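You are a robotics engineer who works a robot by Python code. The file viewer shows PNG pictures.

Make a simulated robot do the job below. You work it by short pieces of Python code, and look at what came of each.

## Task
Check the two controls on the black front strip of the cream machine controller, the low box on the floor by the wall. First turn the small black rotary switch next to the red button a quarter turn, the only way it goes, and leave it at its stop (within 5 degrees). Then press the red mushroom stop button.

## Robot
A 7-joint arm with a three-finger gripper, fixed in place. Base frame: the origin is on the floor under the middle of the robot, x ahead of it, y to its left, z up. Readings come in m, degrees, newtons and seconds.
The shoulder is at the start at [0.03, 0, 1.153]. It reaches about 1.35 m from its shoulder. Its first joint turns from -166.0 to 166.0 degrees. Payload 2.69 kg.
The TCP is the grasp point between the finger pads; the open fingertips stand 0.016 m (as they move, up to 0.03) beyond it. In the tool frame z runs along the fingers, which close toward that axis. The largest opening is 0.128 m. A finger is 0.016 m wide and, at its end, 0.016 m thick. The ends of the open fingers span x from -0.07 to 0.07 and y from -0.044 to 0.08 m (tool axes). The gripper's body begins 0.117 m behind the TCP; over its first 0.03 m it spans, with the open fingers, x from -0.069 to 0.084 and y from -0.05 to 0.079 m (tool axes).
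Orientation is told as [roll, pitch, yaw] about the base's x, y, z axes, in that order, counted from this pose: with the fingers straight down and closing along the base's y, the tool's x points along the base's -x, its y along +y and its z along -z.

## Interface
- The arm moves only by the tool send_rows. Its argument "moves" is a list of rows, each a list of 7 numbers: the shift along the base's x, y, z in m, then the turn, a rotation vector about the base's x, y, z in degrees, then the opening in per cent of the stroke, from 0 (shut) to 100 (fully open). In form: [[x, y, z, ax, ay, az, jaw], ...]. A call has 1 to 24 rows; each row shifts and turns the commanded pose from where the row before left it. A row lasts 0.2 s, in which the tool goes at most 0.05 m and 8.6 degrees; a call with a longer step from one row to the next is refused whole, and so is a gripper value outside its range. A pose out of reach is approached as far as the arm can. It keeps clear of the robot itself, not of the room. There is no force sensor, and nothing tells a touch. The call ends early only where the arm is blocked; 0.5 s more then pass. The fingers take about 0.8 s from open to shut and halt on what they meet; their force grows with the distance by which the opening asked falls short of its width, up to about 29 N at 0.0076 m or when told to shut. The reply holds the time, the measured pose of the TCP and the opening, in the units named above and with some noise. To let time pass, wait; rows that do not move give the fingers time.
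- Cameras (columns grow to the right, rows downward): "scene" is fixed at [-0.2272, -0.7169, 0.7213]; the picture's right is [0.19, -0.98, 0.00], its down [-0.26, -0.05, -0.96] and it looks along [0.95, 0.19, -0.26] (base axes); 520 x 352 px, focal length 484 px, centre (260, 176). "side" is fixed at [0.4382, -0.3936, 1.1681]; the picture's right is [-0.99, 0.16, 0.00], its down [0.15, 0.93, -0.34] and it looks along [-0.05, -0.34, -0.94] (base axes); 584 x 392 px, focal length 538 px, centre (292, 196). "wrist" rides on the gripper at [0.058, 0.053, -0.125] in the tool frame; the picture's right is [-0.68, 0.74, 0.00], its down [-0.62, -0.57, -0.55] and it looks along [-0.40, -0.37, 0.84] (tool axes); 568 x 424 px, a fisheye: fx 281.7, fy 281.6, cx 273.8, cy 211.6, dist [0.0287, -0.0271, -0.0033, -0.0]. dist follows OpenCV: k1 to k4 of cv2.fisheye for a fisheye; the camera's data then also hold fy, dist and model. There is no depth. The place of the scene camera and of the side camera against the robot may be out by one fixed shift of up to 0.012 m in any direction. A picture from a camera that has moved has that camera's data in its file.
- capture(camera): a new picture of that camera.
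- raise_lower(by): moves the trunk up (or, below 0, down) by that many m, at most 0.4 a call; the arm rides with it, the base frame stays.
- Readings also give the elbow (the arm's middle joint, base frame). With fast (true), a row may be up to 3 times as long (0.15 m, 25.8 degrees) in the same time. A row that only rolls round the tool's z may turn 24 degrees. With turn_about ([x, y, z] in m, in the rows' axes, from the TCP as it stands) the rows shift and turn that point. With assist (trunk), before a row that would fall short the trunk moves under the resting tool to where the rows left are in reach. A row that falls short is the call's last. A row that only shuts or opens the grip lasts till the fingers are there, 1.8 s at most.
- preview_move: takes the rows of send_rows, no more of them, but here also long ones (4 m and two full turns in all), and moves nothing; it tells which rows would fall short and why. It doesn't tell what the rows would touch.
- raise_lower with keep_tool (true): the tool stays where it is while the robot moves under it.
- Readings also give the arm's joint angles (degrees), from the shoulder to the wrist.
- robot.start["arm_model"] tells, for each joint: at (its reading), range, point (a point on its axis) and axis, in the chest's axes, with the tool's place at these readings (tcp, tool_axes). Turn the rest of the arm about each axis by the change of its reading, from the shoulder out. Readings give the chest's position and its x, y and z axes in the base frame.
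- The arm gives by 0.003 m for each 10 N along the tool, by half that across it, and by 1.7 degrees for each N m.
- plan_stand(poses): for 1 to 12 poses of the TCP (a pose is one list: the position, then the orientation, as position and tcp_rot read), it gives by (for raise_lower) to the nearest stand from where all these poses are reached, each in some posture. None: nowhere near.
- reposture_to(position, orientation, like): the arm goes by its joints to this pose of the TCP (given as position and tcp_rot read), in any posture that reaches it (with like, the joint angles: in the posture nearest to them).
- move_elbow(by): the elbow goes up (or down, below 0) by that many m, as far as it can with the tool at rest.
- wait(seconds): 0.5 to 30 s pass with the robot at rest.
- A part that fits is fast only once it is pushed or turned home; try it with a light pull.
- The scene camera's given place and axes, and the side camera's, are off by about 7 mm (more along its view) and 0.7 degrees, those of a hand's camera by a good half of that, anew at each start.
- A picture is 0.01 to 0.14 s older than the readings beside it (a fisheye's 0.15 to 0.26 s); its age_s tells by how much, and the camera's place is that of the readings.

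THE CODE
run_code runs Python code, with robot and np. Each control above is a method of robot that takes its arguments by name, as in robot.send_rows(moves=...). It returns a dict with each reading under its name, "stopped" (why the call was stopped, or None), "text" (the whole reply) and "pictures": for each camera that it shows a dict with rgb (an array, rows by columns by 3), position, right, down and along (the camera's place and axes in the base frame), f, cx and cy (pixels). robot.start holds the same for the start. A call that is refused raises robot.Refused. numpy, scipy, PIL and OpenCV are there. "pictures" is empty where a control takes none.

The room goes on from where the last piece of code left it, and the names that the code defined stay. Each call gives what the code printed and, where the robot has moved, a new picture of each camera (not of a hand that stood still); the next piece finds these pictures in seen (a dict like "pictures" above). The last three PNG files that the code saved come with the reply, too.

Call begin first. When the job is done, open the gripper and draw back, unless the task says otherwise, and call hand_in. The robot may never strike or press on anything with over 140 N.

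Request:
begin()

```text
The code runs in /workdir/runs/start0.
t: 0.0
position: [0.3544, -0.5947, 0.5902]
tcp_rot: [0.0, 0.0, 0.0]
finger_gap: 0.1283
joint angles: [61.4, 46.0, 35.5, 80.7, 0.0, 17.8, -61.3]
elbow: [0.2625, -0.4194, 1.3419]
trunk travel left (down, up): [-0.1, 0.25]
chest position: [0.0002, -0.0003, 1.1532]
chest axes: [[1.0, 0.0001, -0.0001], [-0.0001, 1.0, 0.0001], [0.0001, -0.0001, 1.0]]
at 0 s; pictures: scene, wrist, side
```

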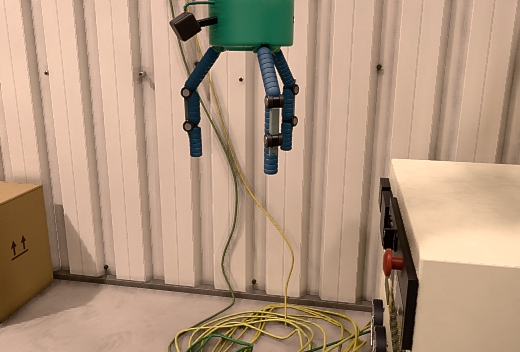

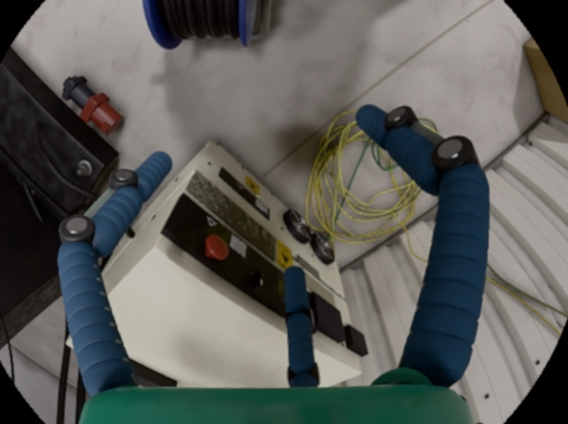

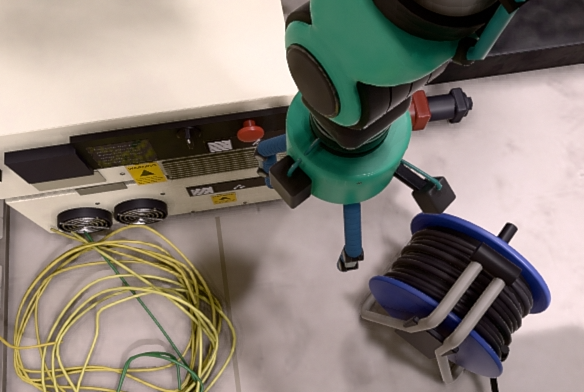

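```python
import numpy as np, cv2
from PIL import Image
s=robot.start
for k,v in s.items():
    if k!='pictures': print(k,v)
for c,p in s['pictures'].items():
    print(c,{k:v for k,v in p.items() if k!='rgb'})
def up(p,box,sc,name):
    im=Image.fromarray(p['rgb']).crop(box)
    im=im.resize((im.width*sc,im.height*sc),Image.BICUBIC); im.save(name)
P=s['pictures']
up(P['side'],(0,80,320,240),4,'a.png')
up(P['scene'],(340,140,520,352),5,'b.png')
up(P['wrist'],(140,130,380,380),4,'c.png')
```

```text
stopped None
text t: 0.0
position: [0.3544, -0.5947, 0.5902]
tcp_rot: [0.0, 0.0, 0.0]
finger_gap: 0.1283
joint angles: [61.4, 46.0, 35.5, 80.7, 0.0, 17.8, -61.3]
elbow: [0.2625, -0.4194, 1.3419]
trunk travel left (down, up): [-0.1, 0.25]
chest position: [0.0002, -0.0003, 1.1532]
chest axes: [[1.0, 0.0001, -0.0001], [-0.0001, 1.0, 0.0001], [0.0001, -0.0001, 1.0]]
t 0.0
position [0.3544, -0.5947, 0.5902]
tcp_rot [0.0, 0.0, 0.0]
finger_gap 0.1283
joint angles [61.4, 46.0, 35.5, 80.7, 0.0, 17.8, -61.3]
elbow [0.2625, -0.4194, 1.3419]
trunk travel left (down, up) [-0.1, 0.25]
chest position [0.0002, -0.0003, 1.1532]
chest axes [[1.0, 0.0001, -0.0001], [-0.0001, 1.0, 0.0001], [0.0001, -0.0001, 1.0]]
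arm_model {'at': [61.35, 46.0, 35.47, 80.69, -0.02, 17.85, -61.34], 'range': [[-164.0, 164.0], [-84.0, 118.0], [-26.0, 95.0], [2.0, 147.0], [-164.0, 164.0], [-115.0, 115.0], [-172.0, 172.0]], 'point': [[0.0299, 0.0001, -0.1777], [0.0299, 0.0001, 0.0003], [0.1249, -0.1738, 0.1918], [0.2588, -0.4189, 0.1882], [0.3033, -0.5003, 0.047], [0.3541, -0.5934, -0.2823], [0.3541, -0.5934, -0.3523]], 'axis': [[0.0001, -0.0001, -1.0], [0.8776, 0.4794, 0.0], [0.8776, 0.4794, 0.0], [0.8776, 0.4794, 0.0], [0.147, -0.2691, -0.9518], [0.8775, 0.4797, -0.0001], [0.0, -0.0002, -1.0]], 'slides': [False, False, False, False, False, False, False], 'tcp': [0.3542, -0.5934, -0.5623], 'tool_axes': [[-1.0, 0.0, 0.0], [0.0, 1.0, -0.0002], [0.0, -0.0002, -1.0]]}
scene {'position': array([-0.2272, -0.7169,  0.7213]), 'right': array([ 0.1934, -0.9811,  0.    ]), 'down': array([-0.2597, -0.0512, -0.9643]), 'along': array([ 0.9461,  0.1865, -0.2647]), 'f': 483.6, 'cx': 260.0, 'cy': 176.0, 'age_s': 0.054}
wrist {'position': array([ 0.2951, -0.5406,  0.714 ]), 'right': array([ 6.767e-01,  7.362e-01, -1.000e-04]), 'down': array([ 0.6155, -0.5656,  0.5488]), 'along': array([ 0.4041, -0.3714, -0.836 ]), 'f': 281.7, 'cx': 273.8, 'cy': 211.6, 'fy': 281.6, 'dist': array([ 0.0287, -0.0271, -0.0033, -0.    ]), 'model': 'fisheye', 'age_s': 0.213}
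side {'position': array([ 0.4382, -0.3936,  1.1681]), 'right': array([-0.9875,  0.1577,  0.    ]), 'down': array([ 0.1481,  0.9271, -0.3443]), 'along': array([-0.0543, -0.34  , -0.9389]), 'f': 538.5, 'cx': 292.0, 'cy': 196.0, 'age_s': 0.084}
at 0 s; pictures: a.png, b.png, c.png
```

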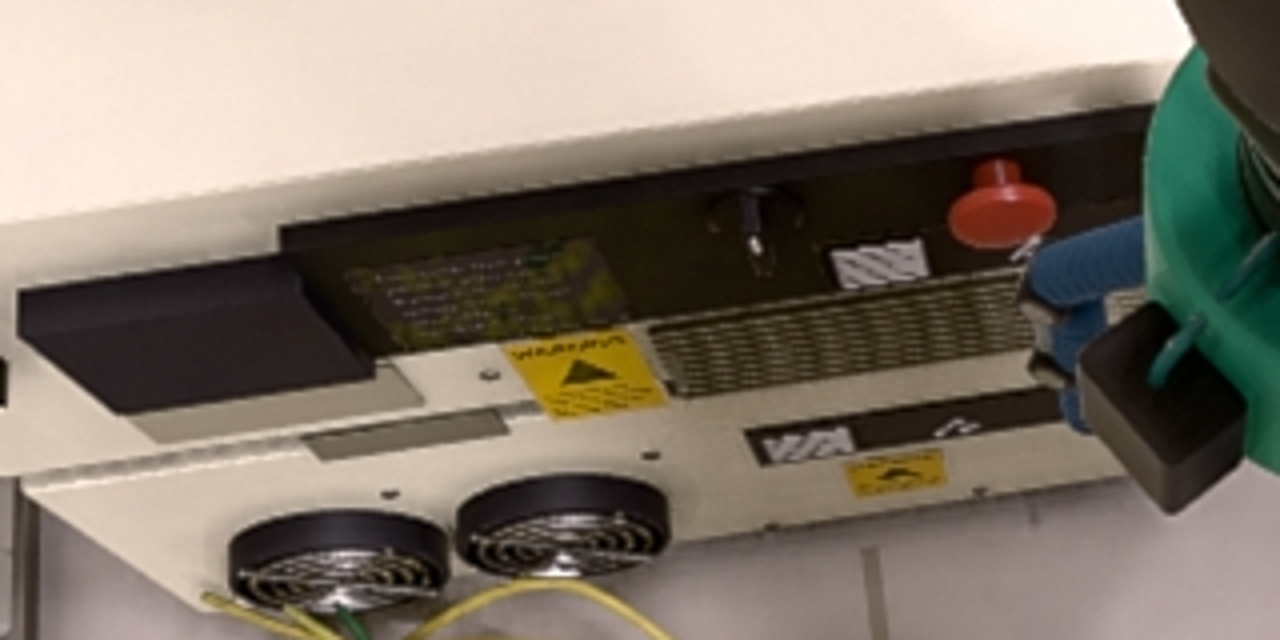

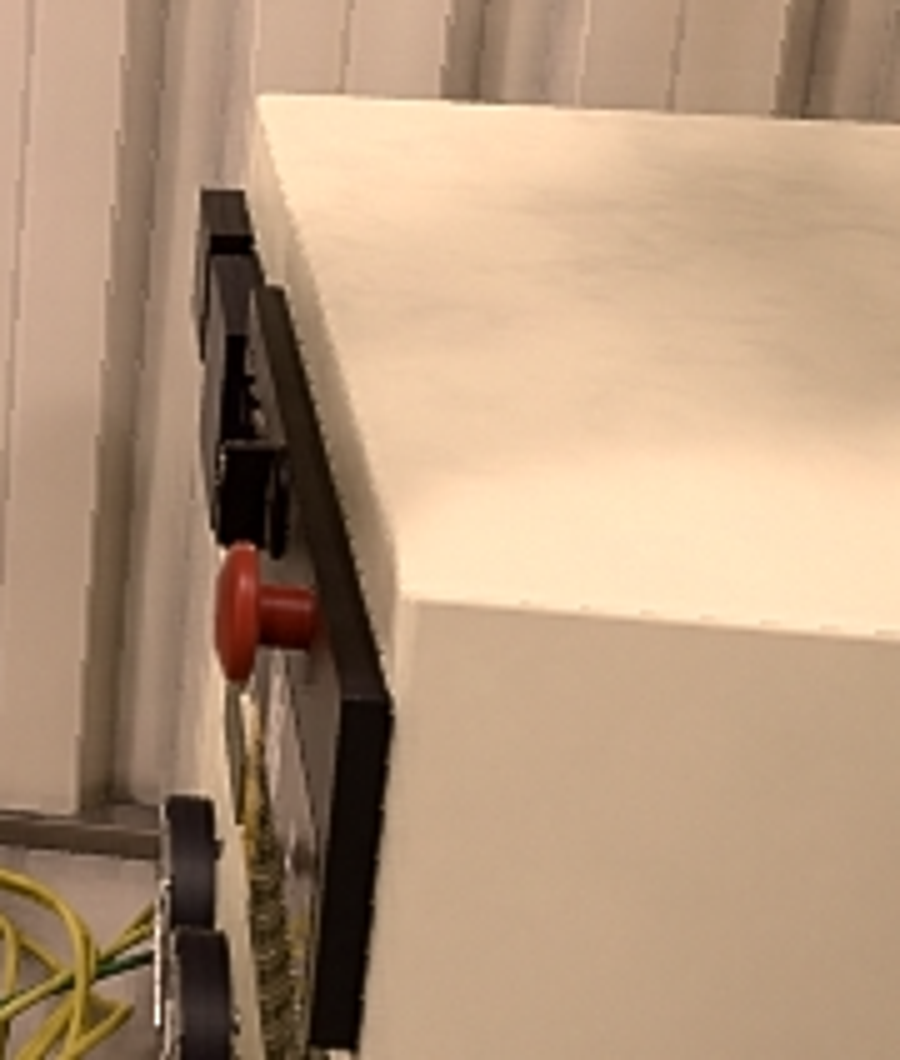

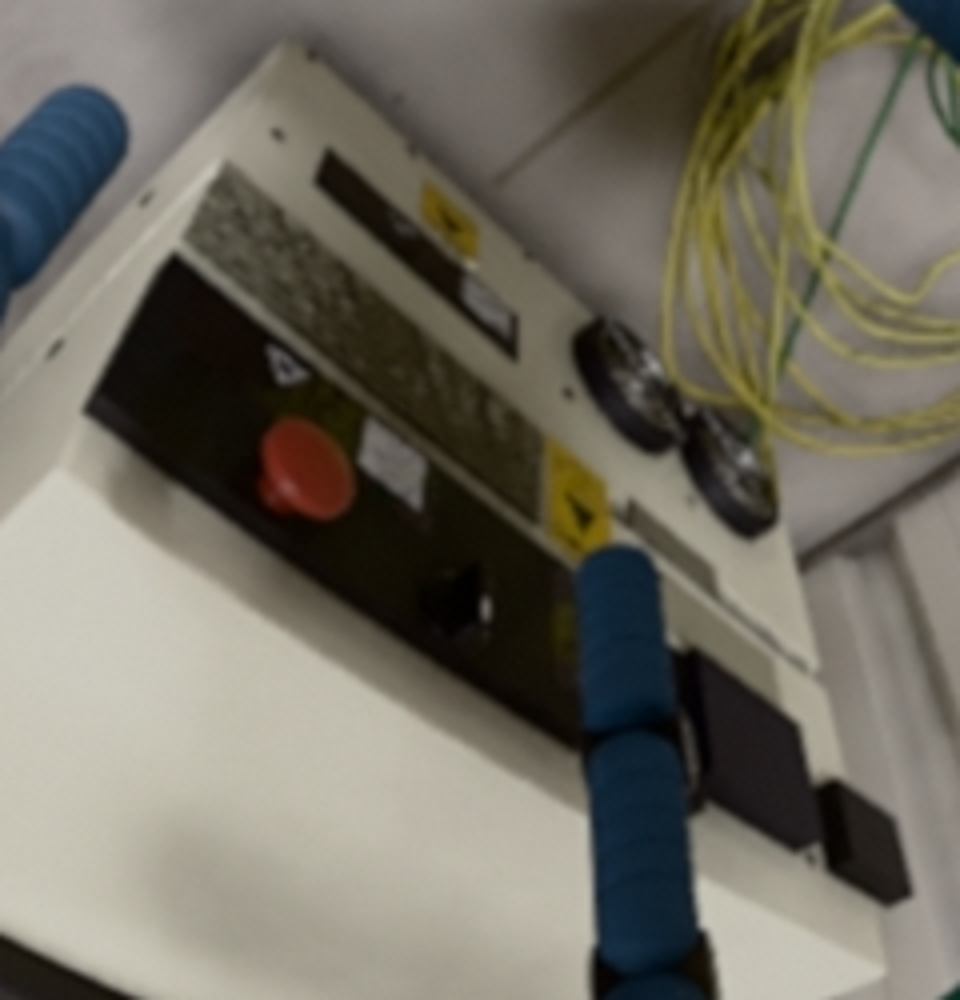

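```python
from scipy.spatial.transform import Rotation as Rot
def ray(p,u,v):
    if p.get('model')=='fisheye':
        K=np.array([[p['f'],0,p['cx']],[0,p['fy'],p['cy']],[0,0,1.]])
        xd=(u-p['cx'])/p['f']; yd=(v-p['cy'])/p['fy']; td=np.hypot(xd,yd); k=p['dist']
        t=td
        for _ in range(20):
            f=t*(1+k[0]*t**2+k[1]*t**4+k[2]*t**6+k[3]*t**8)-td
            df=1+3*k[0]*t**2+5*k[1]*t**4+7*k[2]*t**6+9*k[3]*t**8
            t-=f/df
        d=np.array([np.sin(t)*xd/max(td,1e-9),np.sin(t)*yd/max(td,1e-9),np.cos(t)])
    else:
        d=np.array([(u-p['cx'])/p['f'],(v-p['cy'])/p['f'],1.])
    d=d[0]*np.array(p['right'])+d[1]*np.array(p['down'])+d[2]*np.array(p['along'])
    return np.array(p['position']),d/np.linalg.norm(d)
def proj(p,X):
    X=np.atleast_2d(X)-np.array(p['position'])
    x=X@p['right'];y=X@p['down'];z=X@p['along']
    if p.get('model')=='fisheye':
        r=np.hypot(x,y);t=np.arctan2(r,z);k=p['dist']
        td=t*(1+k[0]*t**2+k[1]*t**4+k[2]*t**6+k[3]*t**8)
        return np.squeeze(np.c_[p['cx']+p['f']*td*x/np.maximum(r,1e-9),p['cy']+p['fy']*td*y/np.maximum(r,1e-9)])
    return np.squeeze(np.c_[p['cx']+p['f']*x/z,p['cy']+p['f']*y/z])
def tri(rs):
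    A=np.zeros((3,3));b=np.zeros(3)
    for o,d in rs:
        M=np.eye(3)-np.outer(d,d);A+=M;b+=M@o
    X=np.linalg.solve(A,b)
    return X,[round(float(np.linalg.norm(np.cross(X-o,d))),4) for o,d in rs]
P0=P
def S(u,v): return ray(P0['side'],u/4-.5,80+v/4-.5)
def C(u,v): return ray(P0['scene'],340+u/5-.5,140+v/5-.5)
def W(u,v): return ray(P0['wrist'],140+u/4-.5,130+v/4-.5)
print('button',tri([S(1002,214),C(232,612),W(308,468)]))
print('switch tip top',tri([S(755,240),C(222,452),W(487,610)]))
print('strip near top corner front',tri([C(342,698),W(90,402)]))
print('strip near bottom corner front',tri([C(312,1045),W(175,253)]))
print('strip far top corner',tri([C(255,288),S(283,250)]))
print('box top near corner',tri([C(405,595),W(62,470)]))
print('box top far corner',tri([C(258,96),W(885,972)]))
```

```text
button (array([ 0.4366161 , -0.77505918,  0.41513183]), [0.0073, 0.0039, 0.0076])
switch tip top (array([ 0.53009971, -0.7748745 ,  0.4243474 ]), [0.0079, 0.0056, 0.0114])
strip near top corner front (array([ 0.35257538, -0.79271441,  0.43406927]), [0.0002, 0.0002])
strip near bottom corner front (array([ 0.35485976, -0.79320763,  0.33187434]), [0.0003, 0.0003])
strip far top corner (array([ 0.7125101 , -0.79609484,  0.43081449]), [0.003, 0.003])
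box top near corner (array([ 0.35729692, -0.80453366,  0.45919145]), [0.0029, 0.0029])
box top far corner (array([ 0.84988468, -0.79713232,  0.47021665]), [0.0057, 0.0057])
at 0 s; pictures: none, as the robot has not moved
```

```python
R0=np.diag([-1.,1,-1])
def R_of(rpy): return Rot.from_euler('xyz',rpy,degrees=True).as_matrix()@R0
def rpy_of(R): return Rot.from_matrix(R@R0.T).as_euler('xyz',degrees=True)
def Rface(roll,tilt=0):
    # fingers along -y (tilted down by tilt), roll about tool z
    return Rot.from_euler('x',-90+tilt,degrees=True).as_matrix()@R0@Rot.from_euler('z',roll,degrees=True).as_matrix()
for r in (-180,-90,0,90,180):
    R=Rface(r); print(r,'toolx',R[:,0].round(2),'tooly',R[:,1].round(2),'cam',(R@[0.058,0.053,-0.125]).round(3),rpy_of(R).round(1))
print('reel',tri([ray(P0['side'],415,222),ray(P0['wrist'],246,42)]))
for z in (0,0.1,0.2,0.3):
    o,d=ray(P0['side'],455,295);print(z,o+d*(z-o[2])/d[2])
for r in (-180,-135,-90,-45,0,45,90,135):
    R=Rface(r)
    try:
        o=robot.plan_stand(poses=[[0.53,-0.785,0.41,*rpy_of(R)],[0.53,-0.65,0.41,*rpy_of(R)],[0.437,-0.785,0.41,*rpy_of(R)]])
        print(r,o['text'])
    except Exception as e: print(r,e)
```

```text
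-180 toolx [ 1. -0.  0.] tooly [-0. -0.  1.] cam [0.058 0.125 0.053] [ 90.   0. 180.]
solution.py:74: UserWarning: Gimbal lock detected. Setting third angle to zero since it is not possible to uniquely determine all angles.
-90 toolx [-0. -0.  1.] tooly [-1.  0. -0.] cam [-0.053  0.125  0.058] [-90.  90.   0.]
0 toolx [-1.  0.  0.] tooly [ 0.  0. -1.] cam [-0.058  0.125 -0.053] [-90.   0.   0.]
90 toolx [-0.  0. -1.] tooly [ 1.  0. -0.] cam [ 0.053  0.125 -0.058] [-90. -90.   0.]
180 toolx [ 1.  0. -0.] tooly [ 0. -0.  1.] cam [0.058 0.125 0.053] [ 90.   0. 180.]
reel (array([ 0.28586574, -0.54310986,  0.62567447]), [0.0034, 0.0034])
0 [ 0.05825569 -0.53559011  0.        ]
0.1 [ 0.09078238 -0.52343446  0.1       ]
0.2 [ 0.12330908 -0.51127881  0.2       ]
0.3 [ 0.15583577 -0.49912317  0.3       ]
-180 by: -0.1
-135 by: -0.1
-90 by: -0.1
-45 by: -0.1
0 by: -0.1
45 by: -0.1
90 by: -0.1
135 by: -0.1
at 0 s; pictures: scene, wrist, side
```

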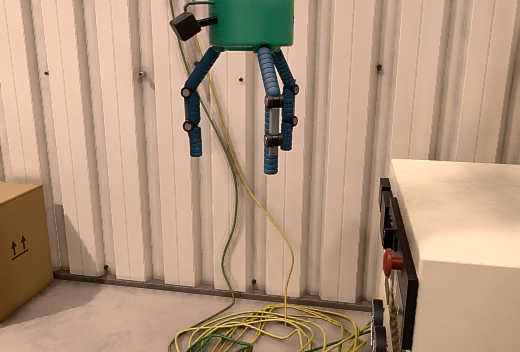

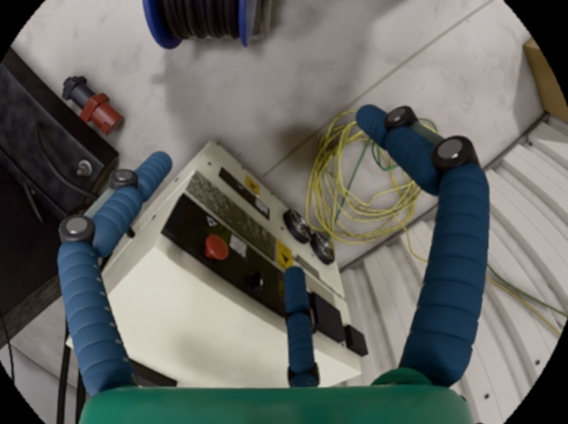

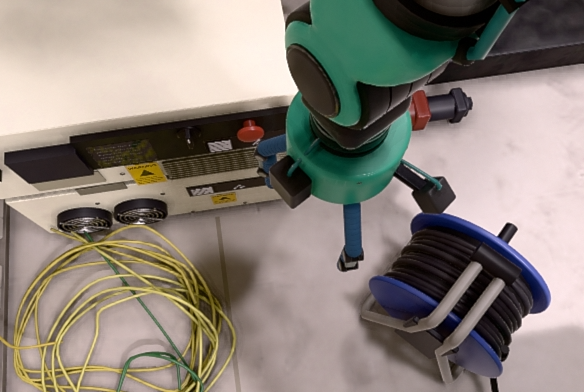

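```python
am=robot.start['arm_model']
from scipy.optimize import least_squares
def fk(q,chest=np.array([0,0,1.0532])):
    T=np.eye(4); pts=[]
    for i in range(7):
        a=np.array(am['axis'][i]);a/=np.linalg.norm(a);p=np.array(am['point'][i])
        pts.append(T[:3,:3]@p+T[:3,3]+chest)
        Rm=Rot.from_rotvec(a*np.radians(q[i]-am['at'][i])).as_matrix()
        M=np.eye(4);M[:3,:3]=Rm;M[:3,3]=p-Rm@p
        T=T@M
    return T[:3,:3]@np.array(am['tcp'])+T[:3,3]+chest, T[:3,:3]@np.array(am['tool_axes']).T, np.array(pts)
def ik(p,R,q0):
    lo=np.array(am['range'])[:,0];hi=np.array(am['range'])[:,1]
    def f(q):
        a,b,_=fk(q); return np.r_[(a-p)*100,Rot.from_matrix(b@R.T).as_rotvec()*30,(q-q0)*1e-4]
    r=least_squares(f,np.clip(q0,lo+.1,hi-.1),bounds=(lo,hi)); return r.x.round(1),np.abs(r.fun[:6]).max().round(3)
q0=np.array(am['at'])
for pos in ([0.53,-0.78,0.41],[0.53,-0.63,0.41]):
  for r in (-180,-90,0,90):
    q,e=ik(np.array(pos),Rface(r),q0);print(pos,r,q,e)
print(fk(q)[2].round(3))
```

```text
[0.53, -0.78, 0.41] -180 [ 45.   87.6  40.7  28.3  47.5 -73.7  73. ] 0.0
[0.53, -0.78, 0.41] -90 [  45.    89.5   33.1   36.4 -133.    75.4  -15.1] 0.0
[0.53, -0.78, 0.41] 0 [  45.    92.1   25.4   43.6   46.6  -76.7 -103.7] 0.0
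[0.53, -0.78, 0.41] 90 [ 45.   89.9  32.   37.5  46.9 -75.6 -14.9] 0.0
[0.53, -0.63, 0.41] -180 [ 35.   78.1  53.5  34.6  55.8 -82.2  78.6] 0.0
[0.53, -0.63, 0.41] -90 [  35.    81.7   41.8   46.4 -124.6   84.3   -8.2] 0.0
[0.53, -0.63, 0.41] 0 [ 35.   84.7  33.8  53.4  55.3 -85.4 -96.6] 0.0
[0.53, -0.63, 0.41] 90 [ 35.   81.5  42.5  45.7  55.4 -84.1  -8.4] 0.0
[[ 0.03   0.     0.876]
 [ 0.03   0.     1.053]
 [ 0.253 -0.156  1.094]
 [ 0.42  -0.273  0.903]
 [ 0.48  -0.315  0.751]
 [ 0.531 -0.351  0.41 ]
 [ 0.531 -0.421  0.41 ]]
at 0 s; pictures: none, as the robot has not moved
```

```python
def show(o):
    print({k:o[k] for k in ('t','position','tcp_rot','finger_gap','joint angles','stopped') if k in o})
o=robot.raise_lower(by=-0.1,keep_tool=True); print(o['text'])
q,e=ik(np.array([0.48,-0.58,0.58]),Rface(90),np.array([35,81,42,45,55,-84,-8.]));print(q,e)
o=robot.reposture_to(position=[0.48,-0.58,0.58],orientation=[-90,-90,0],like=[float(x) for x in q]); print(o['text'])
```

```text
t: 3.7
position: [0.3534, -0.5939, 0.5908]
tcp_rot: [0.0, 0.0, 0.0]
finger_gap: 0.1283
joint angles: [61.4, 40.5, 37.3, 82.0, 0.0, 20.3, -61.3]
elbow: [0.2525, -0.4016, 1.3297]
out of reach, approached as far as the arm can: row 1
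trunk travel left (down, up): [-0.056, 0.294]
chest position: [0.0002, 0.0, 1.1085]
chest axes: [[1.0, 0.0001, -0.0001], [-0.0001, 1.0, 0.0001], [0.0001, -0.0001, 1.0]]
[ 33.7  55.2  51.9  70.7  56.3 -88.8  -1.8] 0.0
t: 7.5
position: [0.4802, -0.5814, 0.5791]
tcp_rot: [16.0, -89.7, -106.1]
finger_gap: 0.1283
joint angles: [33.6, 62.0, 51.7, 64.3, 56.5, -88.6, -1.7]
elbow: [0.4305, -0.2636, 1.0883]
trunk travel left (down, up): [-0.056, 0.294]
chest position: [-0.0, -0.0011, 1.1092]
chest axes: [[1.0, 0.0001, -0.0002], [-0.0001, 1.0, 0.0001], [0.0002, -0.0001, 1.0]]
at 8 s; pictures: scene, wrist, side
```

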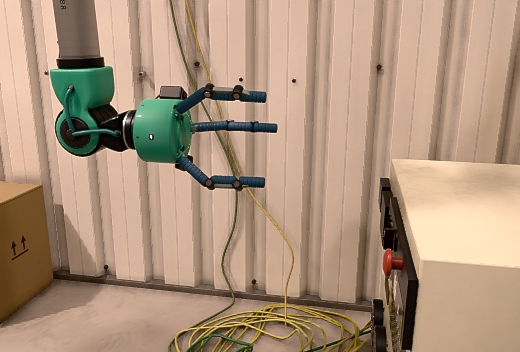

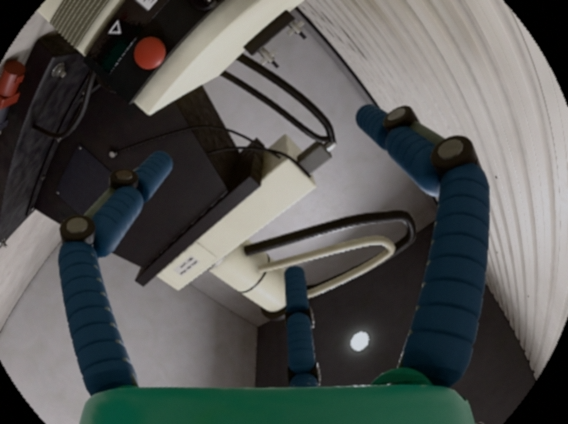

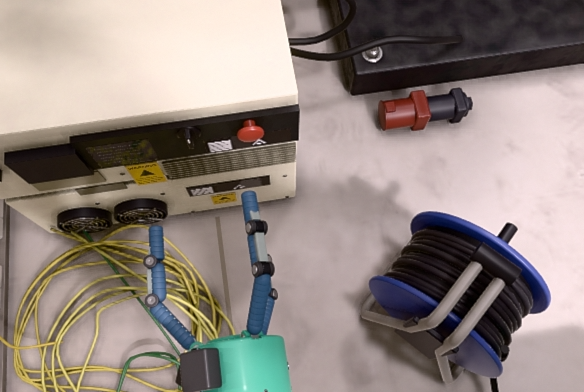

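```python
o=robot.raise_lower(by=-0.055); show(o); print(o['trunk travel left (down, up)'])
st={'o':o,'jaw':100}
def meas():
    o=st['o']; return np.array(o['position']),R_of(o['tcp_rot'])
def sync():
    st['p'],st['R']=meas()
sync()
def rows_to(p,R,jaw,step,astep):
    dp=np.array(p)-st['p']; rv=np.degrees(Rot.from_matrix(R@st['R'].T).as_rotvec())
    n=int(max(1,np.ceil(np.linalg.norm(dp)/step),np.ceil(np.linalg.norm(rv)/astep)))
    return [[*map(float,dp/n),*map(float,rv/n),float(jaw)] for _ in range(n)]
def goto(p=None,R=None,jaw=None,step=0.025,astep=6,hold=0,quiet=False):
    p=st['p'] if p is None else np.array(p,float); R=st['R'] if R is None else R
    jaw=st['jaw'] if jaw is None else jaw
    rows=rows_to(p,R,jaw,step,astep)+[[0,0,0,0,0,0,float(jaw)]]*hold
    for i in range(0,len(rows),24):
        o=robot.send_rows(moves=rows[i:i+24]); st['o']=o
        if o['stopped'] or 'out of reach' in o['text']:
            print('!!',o['text']); sync(); st['jaw']=jaw; return o
    st['p']=p;st['R']=R;st['jaw']=jaw
    mp,mR=meas()
    if not quiet: print('t',o['t'],'pos',mp,'err mm',((mp-p)*1000).round(1),'rot err',np.degrees(Rot.from_matrix(mR@R.T).as_rotvec()).round(2),'gap',o['finger_gap'],o['joint angles'])
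    return o
print(robot.preview_move(moves=rows_to([0.50,-0.68,0.43],Rface(90),100,0.025,6))['text'])
o=goto([0.50,-0.68,0.43],Rface(90))
print(o.keys())
```

```text
{'t': 8.8, 'position': [0.4802, -0.5796, 0.5255], 'tcp_rot': [8.3, -89.9, -98.4], 'finger_gap': 0.1283, 'joint angles': [33.7, 63.1, 50.9, 64.0, 56.5, -88.8, -1.6], 'stopped': None}
[-0.001, 0.349]
every row is in reach
t 10.4 pos [ 0.5001 -0.6821  0.4307] err mm [ 0.1 -2.1  0.7] rot err [-0.1  -0.01 -0.1 ] gap 0.1283 [40.5, 80.7, 41.6, 47.3, 49.9, -83.5, -7.9]
dict_keys(['stopped', 'text', 't', 'position', 'tcp_rot', 'finger_gap', 'joint angles', 'elbow', "joints allow a turn about the tool's z of", 'trunk travel left (down, up)', 'chest position', 'chest axes', 'pictures'])
at 10 s; pictures: scene, wrist, side
```

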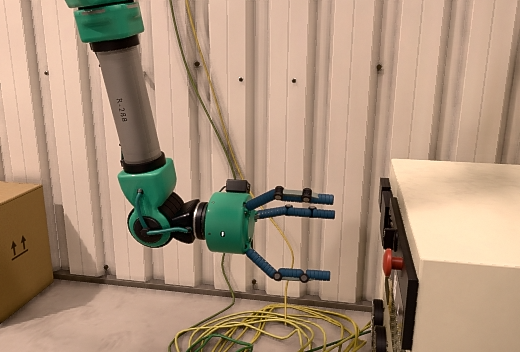

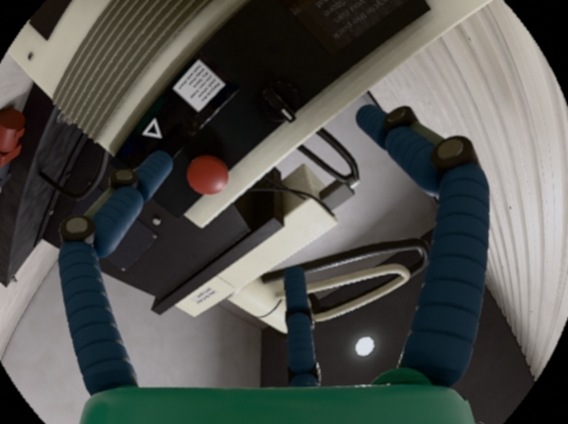

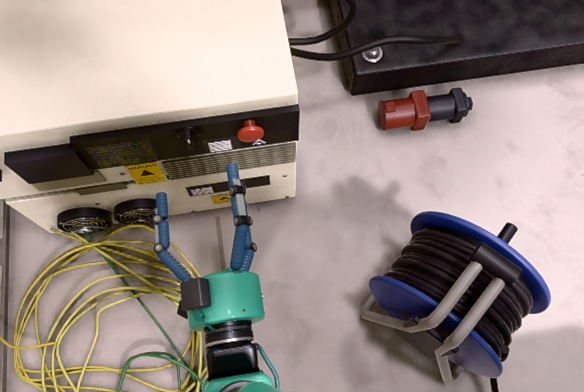

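```python
def cap(cam,n=1):
    ims=[]
    for i in range(n):
        o=robot.capture(camera=cam); p=o['pictures'][cam]; ims.append(p['rgb'].astype(np.float32))
    p=dict(p); p['rgb']=np.mean(ims,0); return p
def gam(a,g=0.5): return (255*(np.clip(a,0,255)/255.)**g).astype(np.uint8)
def rect(p,xc,zc,y,w,h,res=0.0002,g=0.5,grid=0.01):
    # view from the front (looking along -y): picture right = -x, up = +z
    xs=xc+w/2-np.arange(int(w/res))*res; zs=zc+h/2-np.arange(int(h/res))*res
    X,Z=np.meshgrid(xs,zs); uv=proj(p,np.c_[X.ravel(),np.full(X.size,y),Z.ravel()]).reshape(*X.shape,2).astype(np.float32)
    im=gam(cv2.remap(np.asarray(p['rgb'],np.float32),uv[...,0],uv[...,1],cv2.INTER_CUBIC),g).copy()
    if grid:
        for x in np.arange(np.ceil(xs[-1]/grid),np.floor(xs[0]/grid)+1)*grid:
            u=int(round((xs[0]-x)/res)); cv2.line(im,(u,0),(u,10),(0,255,255),1); cv2.putText(im,'%d'%round(x*1000),(u-12,22),0,0.38,(0,255,255),1)
        for z in np.arange(np.ceil(zs[-1]/grid),np.floor(zs[0]/grid)+1)*grid:
            v=int(round((zs[0]-z)/res)); cv2.line(im,(0,v),(10,v),(0,255,255),1); cv2.putText(im,'%d'%round(z*1000),(12,v+4),0,0.38,(0,255,255),1)
    return im
def crop(p,u,v,r,sc,g=0.5):
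    a=np.asarray(p['rgb'],np.float32)
    us=u-r+np.arange(2*r*sc)/sc; vs=v-r+np.arange(2*r*sc)/sc
    U,V=np.meshgrid(us,vs)
    im=gam(cv2.remap(a,U.astype(np.float32),V.astype(np.float32),cv2.INTER_CUBIC),g).copy()
    for k in range(int(np.ceil(us[0]/10))*10,int(us[-1]),10):
        x=int((k-us[0])*sc);cv2.line(im,(x,0),(x,8),(0,255,255),1);cv2.putText(im,str(k),(x-12,20),0,0.38,(0,255,255),1)
    for k in range(int(np.ceil(vs[0]/10))*10,int(vs[-1]),10):
        x=int((k-vs[0])*sc);cv2.line(im,(0,x),(8,x),(0,255,255),1);cv2.putText(im,str(k),(10,x+4),0,0.38,(0,255,255),1)
    return im
def save(im,n): Image.fromarray(im).save(n)
V={}
V['a']=cap('wrist',4)
save(rect(V['a'],0.49,0.40,-0.795,0.24,0.14),'a.png')
save(crop(V['a'],280,100,40,10),'b.png')
Sd=cap('side',4); Sc=cap('scene',4)
save(np.hstack([crop(Sd,188,136,25,12),crop(Sc,392,245,25,12)]),'c.png')
```

```text
at 10 s; pictures: a.png, b.png, c.png
```

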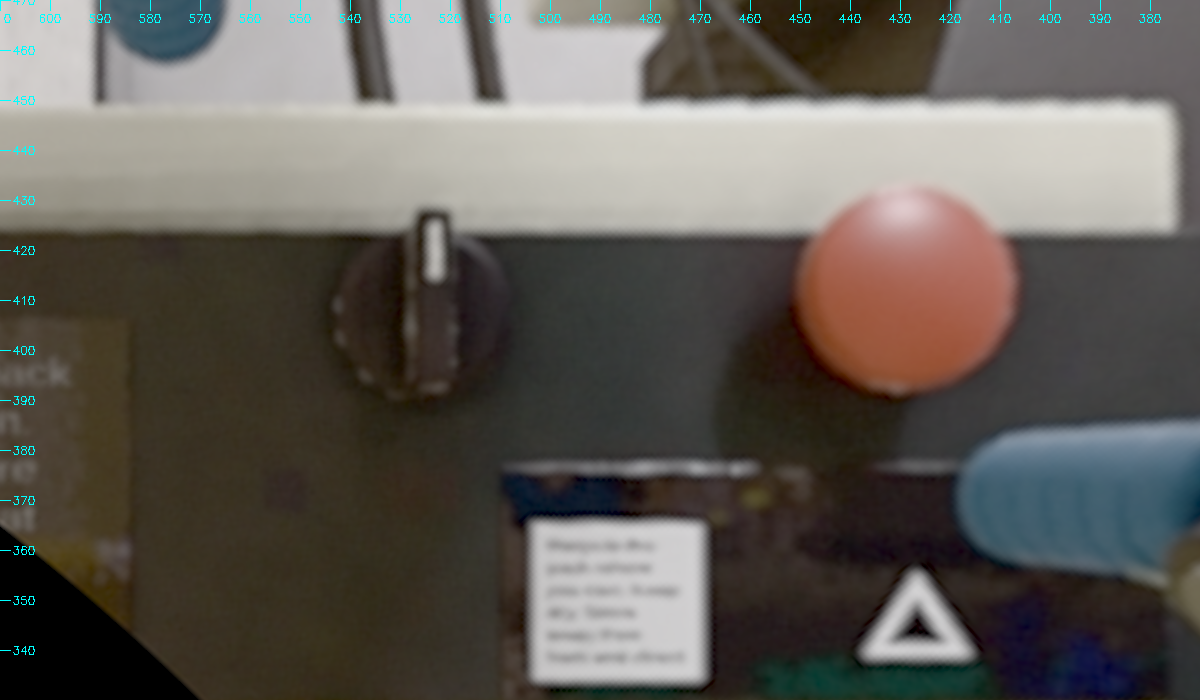

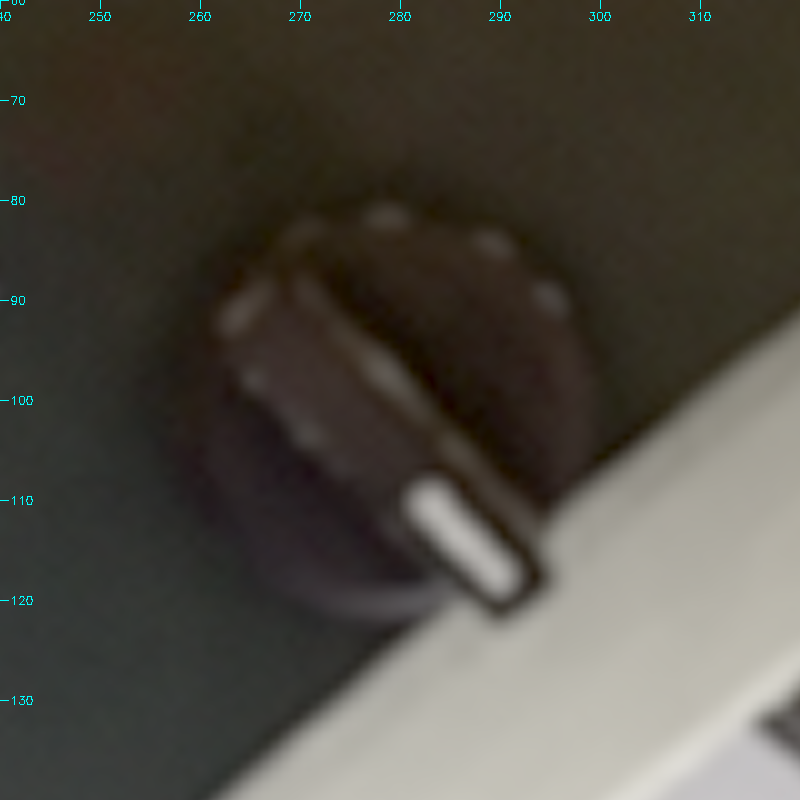

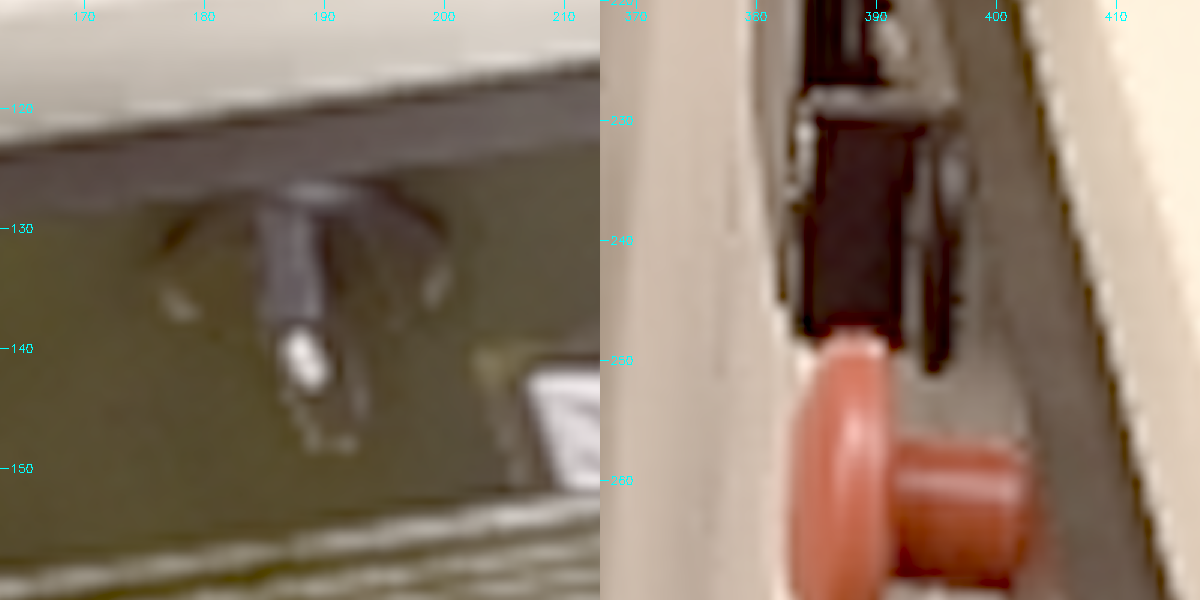

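```python
views=[]
def snap(n=3):
    o=robot.wait(seconds=0.5); st['o']=o
    p=cap('wrist',n); p['tp'],p['tR']=meas(); views.append(p); return p
V['a']['tp'],V['a']['tR']=meas(); views.append(V['a'])
for pos,r in (([0.525,-0.70,0.406],90),([0.46,-0.70,0.38],90),([0.50,-0.70,0.39],135),([0.50,-0.70,0.39],180),([0.50,-0.70,0.39],45),([0.50,-0.70,0.39],0)):
    goto(pos,Rface(r),astep=8); snap()
ims=[rect(p,0.48,0.385,-0.795,0.16,0.12,res=0.0003) for p in views[1:]]
save(np.vstack([np.hstack(ims[:3]),np.hstack(ims[3:])]),'a.png')
for p in views: print(p['position'],p['tR'].T@(p['position']-p['tp']))
```

```text
t 11.2 pos [ 0.5257 -0.7005  0.4064] err mm [ 0.7 -0.5  0.4] rot err [-0.1  -0.02  0.1 ] gap 0.1283 [40.3, 86.6, 37.2, 41.7, 50.5, -80.9, -11.1]
t 12.7 pos [ 0.4598 -0.7006  0.3793] err mm [-0.2 -0.6 -0.7] rot err [-0.05 -0.09  0.3 ] gap 0.1283 [44.5, 87.2, 39.9, 42.9, 45.7, -83.0, -7.1]
t 14.8 pos [ 0.5002 -0.7004  0.3884] err mm [ 0.2 -0.4 -1.6] rot err [ 0.07 -0.1  -0.17] gap 0.1283 [41.8, 86.3, 42.4, 37.1, 49.2, -80.6, 34.4]
t 16.8 pos [ 0.4999 -0.7007  0.39  ] err mm [-0.1 -0.7  0. ] rot err [-0.  -0.4 -0.2] gap 0.1283 [41.7, 85.2, 47.2, 31.6, 49.6, -79.6, 78.2]
t 21.1 pos [ 0.4999 -0.7006  0.3901] err mm [-0.1 -0.6  0.1] rot err [0.21 0.2  0.21] gap 0.1283 [41.9, 89.2, 33.0, 46.3, 48.5, -82.1, -53.8]
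t 23.1 pos [ 0.4995 -0.7003  0.3899] err mm [-0.5 -0.3 -0.1] rot err [0.3 0.2 0.3] gap 0.1283 [41.9, 90.6, 29.1, 49.9, 48.4, -82.7, -98.0]
[ 0.5535 -0.556   0.3698] [ 0.06068574  0.05317336 -0.12629891]
[ 0.5773 -0.5758  0.3482] [ 0.058       0.05221739 -0.12450905]
[ 0.5119 -0.5751  0.3201] [ 0.05767093  0.05115128 -0.12577103]
[ 0.5788 -0.576   0.3855] [ 0.05739203  0.05286655 -0.12487291]
[ 0.558  -0.5762  0.4421] [ 0.05807381  0.05209872 -0.12450139]
[ 0.4947 -0.575   0.3114] [ 0.05918484  0.05262875 -0.12522615]
[ 0.4411 -0.5754  0.335 ] [ 0.05806331  0.05555481 -0.12491427]
at 24 s; pictures: scene, wrist, side, a.png
```

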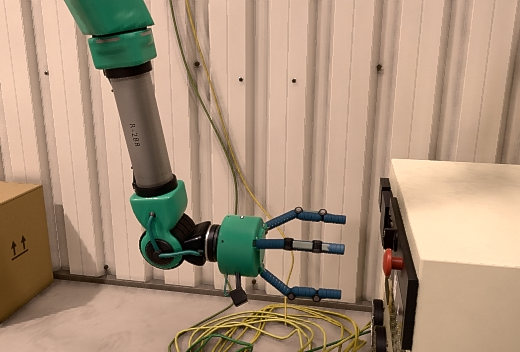

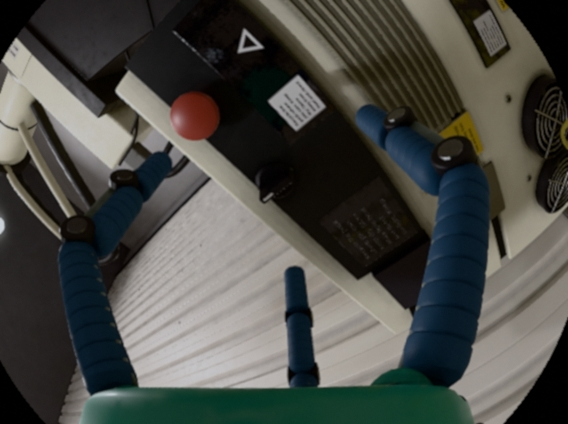

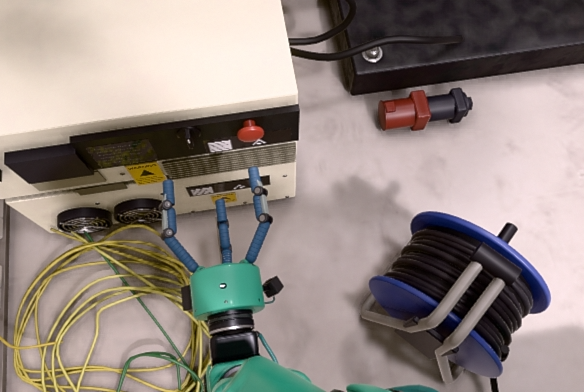

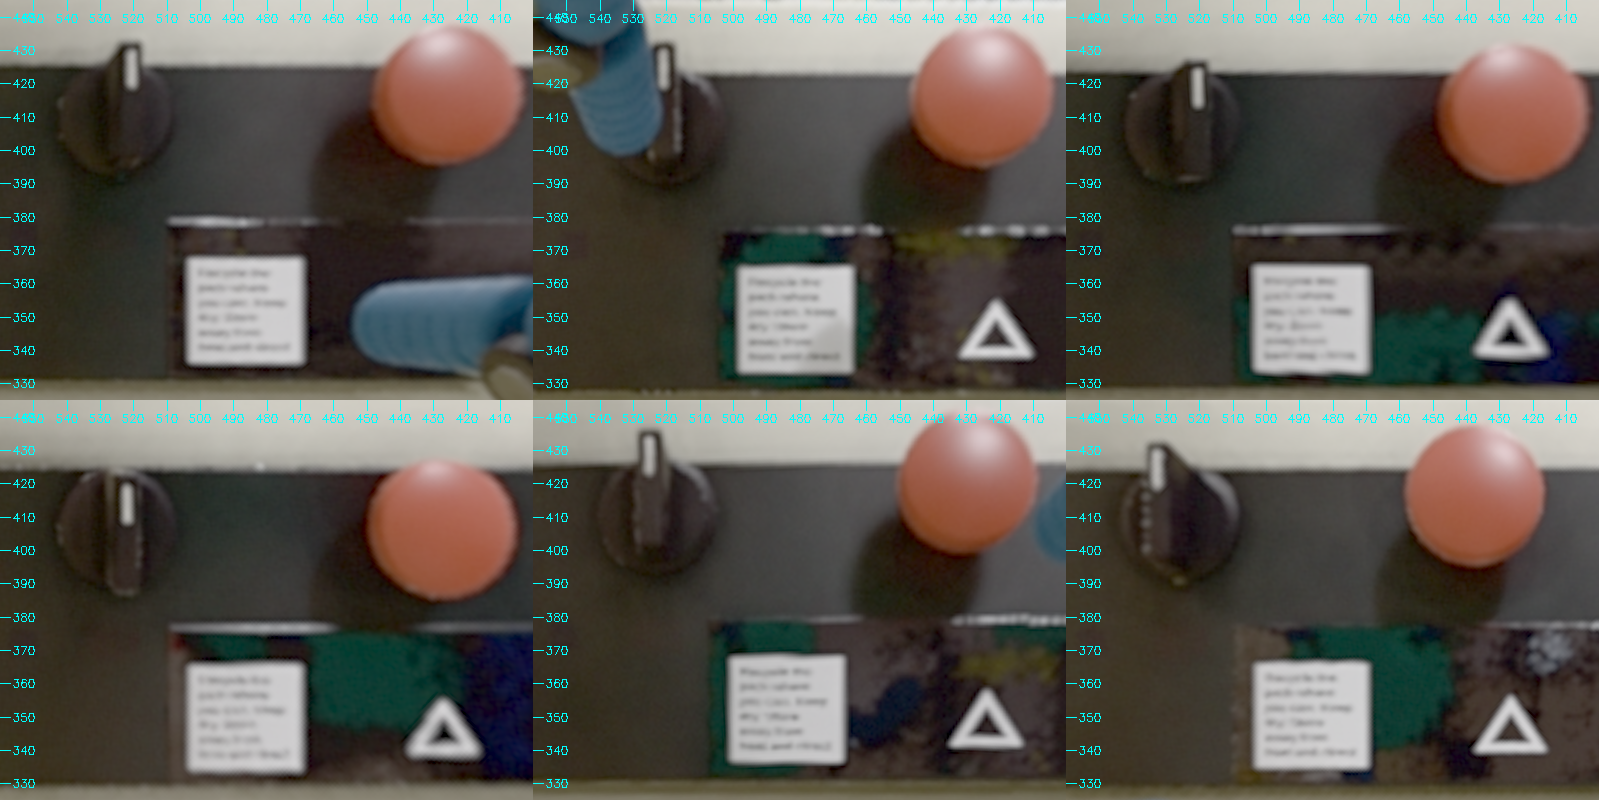

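```python
from scipy import ndimage as ndi
def blob(p,xc,zc,y,w,h,kind,res=0.0002):
    xs=xc+w/2-np.arange(int(w/res))*res; zs=zc+h/2-np.arange(int(h/res))*res
    im=rect(p,xc,zc,y,w,h,res,g=1,grid=0).astype(float)
    if kind=='red':
        f=im[...,0]-0.5*(im[...,1]+im[...,2]); m=f>25
    else:
        f=im.min(2); m=f>0.5*np.percentile(f,99.5)+5
    m=ndi.binary_fill_holes(m); L,n=ndi.label(m); best=None
    for i in range(1,n+1):
        mm=L==i
        if mm[0].any() or mm[-1].any() or mm[:,0].any() or mm[:,-1].any(): continue
        if best is None or mm.sum()>best.sum(): best=mm
    if best is None: return None
    vv,uu=np.nonzero(best)
    X=np.array([xs[0]-uu.mean()*res,y,zs[0]-vv.mean()*res])
    return proj(p,X),X,best.sum()*res*res*1e6,(np.ptp(uu)*res*1e3,np.ptp(vv)*res*1e3),(xs[0]-uu*res,zs[0]-vv*res)
feat={'label':(0.486,0.351,-0.795,0.05,0.048,'w'),'tri':(0.426,0.346,-0.795,0.04,0.036,'w'),'mark':(0.524,0.413,-0.772,0.02,0.03,'w'),'red':(0.438,0.406,-0.772,0.06,0.06,'red')}
obs=[]
for i,p in enumerate(views):
    for k,a in feat.items():
        b=blob(p,*a)
        if b is None: print(i,k,None); continue
        print(i,k,b[0].round(1),b[1].round(4),round(b[2]),np.round(b[3],1)); obs.append((i,k,b[0]))
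```

```text
0 label [197.9  85.7] [ 0.4865 -0.795   0.3497] 1071 [33.8 31.8]
0 tri [152.4 129.7] [ 0.4267 -0.795   0.3445] 201 [20.4 16.4]
0 mark [286.3 113.9] [ 0.526  -0.772   0.4151] 23 [ 2.4 10. ]
0 red [207.  175.6] [ 0.4406 -0.772   0.4085] 1178 [39.8 37.6]
1 label [194.5 131.2] [ 0.4865 -0.795   0.3519] 1064 [33.8 31.4]
1 tri [134.5 169.6] [ 0.4183 -0.795   0.3333] 1 [1.6 0.6]
1 mark [284.9 163.6] [ 0.5265 -0.772   0.4164] 21 [2.2 9.4]
1 red [206.1 220.9] [ 0.4416 -0.772   0.4099] 1197 [40.4 38. ]
2 label [270.1 101.8] [ 0.4813 -0.795   0.3494] 1044 [33.6 31.6]
2 tri [212.8 146.7] [ 0.4212 -0.795   0.3439] 197 [20.6 16.2]
2 mark [366.1 138.4] [ 0.5201 -0.772   0.4135] 17 [2.  9.2]
2 red [275.7 198.8] [ 0.4345 -0.772   0.4067] 1161 [38.6 38. ]
3 label [226.7 158.9] [ 0.4865 -0.795   0.3494] 1063 [34.  31.8]
3 tri [223.9 217.1] [ 0.4269 -0.795   0.3444] 198 [19.8 16.2]
3 mark [313.1 123.4] [ 0.5266 -0.772   0.4155] 21 [2.2 9.6]
3 red [294.4 220.7] [ 0.4418 -0.772   0.4088] 1199 [40.2 37.4]
4 label [251.2 184.2] [ 0.4865 -0.795   0.3498] 1066 [33.8 32. ]
4 tri [291.1 227.3] [ 0.4271 -0.795   0.3447] 200 [19.6 16.2]
4 mark [277.6 105.3] [ 0.5257 -0.772   0.4167] 22 [2.2 9.6]
4 red [342.8 189. ] [ 0.4411 -0.772   0.4106] 1196 [40.  37.6]
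5 label [256.6  99.7] [ 0.4838 -0.795   0.3524] 1063 [33.8 32. ]
5 tri [181.3  93.8] [ 0.424  -0.795   0.3471] 196 [20.8 16.4]
5 mark [301.8 187.9] [ 0.522  -0.772   0.4165] 23 [2.6 9.8]
5 red [194.7 176.8] [ 0.4366 -0.772   0.4094] 1135 [38.  37.8]
6 label [296.6 103.2] [ 0.4864 -0.795   0.3505] 1064 [33.6 31.6]
6 tri [248.1  42.5] [ 0.4267 -0.795   0.3453] 194 [20.4 16.2]
6 mark [267.6 196.7] [ 0.5233 -0.772   0.4152] 26 [ 2.8 10.2]
6 red [193.6 116.4] [ 0.4379 -0.772   0.4084] 1131 [37.6 38.8]
at 24 s; pictures: none, as the robot has not moved
```

```python
obs=[o_ for o_ in obs if not (o_[0]==1 and o_[1]=='tri')]
names=list(feat)
camt=np.array([0.058,0.053,-0.125])
p=P0['wrist']; camR=R0.T@np.c_[p['right'],p['down'],p['along']]
camR=Rot.from_matrix(camR).as_matrix()
def mkcam(p,tp,tR,e):
    q=dict(p); Rc=tR@Rot.from_rotvec(np.radians(e[3:6])).as_matrix()@camR
    q['position']=tp+tR@(camt+e[:3]/1000); q['right'],q['down'],q['along']=Rc.T; return q
def ba(views,obs,names,X0,sp=0.7,sr=0.2,pr=True):
    nv=len(views);nf=len(names)
    def unpack(x):
        e=x[:6];X=x[6:6+3*nf].reshape(nf,3)/1000+X0;d=x[6+3*nf:].reshape(nv,6)
        cams=[mkcam(v,v['tp']+d[i,:3]/1000,Rot.from_rotvec(np.radians(d[i,3:])).as_matrix()@v['tR'],e) for i,v in enumerate(views)]
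        return e,X,d,cams
    def f(x):
        e,X,d,cams=unpack(x)
        r=[(proj(cams[i],X[names.index(k)])-uv)/(0.6 if k=='red' else 0.25) for i,k,uv in obs]
        return np.r_[np.concatenate(r),e[:3]/3,e[3:]/0.4,(d[:,:3]/sp).ravel(),(d[:,3:]/sr).ravel()]
    r=least_squares(f,np.zeros(6+3*nf+6*nv)); e,X,d,cams=unpack(r.x)
    cov=np.linalg.inv(r.jac.T@r.jac); sd=np.sqrt(np.diag(cov))
    if pr:
        print('cost',r.cost,'e',e.round(2),sd[:6].round(2))
        for j,k in enumerate(names): print(k,X[j].round(4),sd[6+3*j:9+3*j].round(1))
        print(d.round(2)); print(r.fun[:2*len(obs)].round(1))
    return e,X,d,cams
X0=np.array([[a[0],a[2],a[1]] for a in feat.values()])
e,X,d,cams=ba(views,obs,names,X0)
for v in views:
    Rc=np.c_[v['right'],v['down'],v['along']]; print(np.degrees(Rot.from_matrix(Rc@(v['tR']@camR).T).as_rotvec()).round(2))
print(robot.capture(camera='wrist')['text'])
```

```text
cost 8.17939674139818 e [ 1.49  2.35  0.22 -0.29  0.01  0.07] [1.07 1.22 3.   0.26 0.22 0.35]
label [ 0.4862 -0.8038  0.3499] [0.5 4.1 0.7]
tri [ 0.4241 -0.8044  0.3443] [1.1 4.2 0.8]
mark [ 0.5262 -0.7848  0.4189] [0.5 3.9 0.5]
red [ 0.4354 -0.7859  0.4119] [0.9 4.  0.7]
[[-0.51  0.74  0.38  0.02 -0.05 -0.1 ]
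 [-0.45 -0.05 -0.6   0.07 -0.09 -0.01]
 [ 0.29 -0.1   0.84 -0.13  0.01  0.08]
 [-0.23 -0.46  0.39 -0.1   0.08 -0.  ]
 [ 0.79  0.15 -0.12  0.07 -0.02  0.03]
 [ 0.14 -0.19 -0.59  0.08 -0.01  0.  ]
 [-0.03 -0.08 -0.3   0.02  0.06 -0.01]]
[-0.4 -0.3 -0.2 -0.   0.4  0.5 -0.   0.5 -0.1 -0.3 -0.3  0.3  0.2 -0.3
 -0.4 -0.3  0.6  0.  -0.1  0.3  0.5  0.   0.6  0.   0.1 -0.1 -0.5  0.1
  0.1 -0.1  0.   0.1  0.   0.3 -0.1 -0.6 -0.6  0.2  0.   0.2  0.  -0.3
  0.1 -0.3 -0.2  0.3 -0.3  0.4 -0.1 -0.2  0.5 -0.1 -0.  -0.5]
[-0.08  0.04  0.19]
[ 0.07 -0.02  0.13]
[ 0.1   0.   -0.05]
[0.08 0.1  0.22]
[-0.09 -0.11 -0.09]
[-0.05  0.   -0.04]
[-0.04  0.12  0.08]
taken
at 24 s; pictures: none, as the robot has not moved
```

```python
def Rz(a): return Rot.from_euler('z',a,degrees=True).as_matrix()
n0=len(views)
plan=[([0.50,-0.69,0.47],Rface(180,30)),([0.50,-0.69,0.47],Rface(90,40)),([0.42,-0.69,0.41],Rz(30)@Rface(60,10)),([0.56,-0.69,0.43],Rz(-20)@Rface(135,15))]
goto([0.50,-0.68,0.44],Rface(90,10),astep=8)
for pos,R in plan:
    t=robot.preview_move(moves=[[*(np.array(pos)-st['p']),*np.degrees(Rot.from_matrix(R@st['R'].T).as_rotvec()),100]])['text']; print(t)
    if 'every row is in reach' in t:
        goto(pos,R,astep=8); snap()
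ims=[rect(mkcam(p,p['tp'],p['tR'],e),0.48,0.385,-0.804,0.16,0.12,res=0.0003) for p in views[n0:]]
while len(ims)<4: ims.append(ims[0]*0)
save(np.vstack([np.hstack(ims[:2]),np.hstack(ims[2:])]),'a.png')
```

```text
t 26.4 pos [ 0.4995 -0.6795  0.4397] err mm [-0.5  0.5 -0.3] rot err [-0.   -0.14 -0.01] gap 0.1283 [40.7, 72.8, 42.7, 55.1, 51.0, -74.0, -7.2]
every row is in reach
t 29.3 pos [ 0.4998 -0.6893  0.4694] err mm [-0.2  0.7 -0.6] rot err [-0.2 -0.3 -0.3] gap 0.1283 [43.5, 54.8, 54.2, 55.8, 54.9, -50.4, 75.9]
every row is in reach
t 32.4 pos [ 0.5007 -0.6909  0.4696] err mm [ 0.7 -0.9 -0.4] rot err [-0.4  -0.06  0.08] gap 0.1283 [45.2, 57.8, 38.8, 69.5, 55.1, -41.4, -14.7]
every row is in reach
t 35.1 pos [ 0.4204 -0.6898  0.4092] err mm [ 0.4  0.2 -0.8] rot err [-0.17 -0.02  0.16] gap 0.1283 [60.8, 71.8, 49.2, 59.4, -0.9, -80.6, -30.1]
every row is in reach
t 38.8 pos [ 0.561  -0.6882  0.4288] err mm [ 1.   1.8 -1.2] rot err [-0.34 -0.05 -0.1 ] gap 0.1283 [34.9, 81.4, 35.1, 37.6, 83.3, -70.4, 18.6]
at 39 s; pictures: scene, wrist, side, a.png
```

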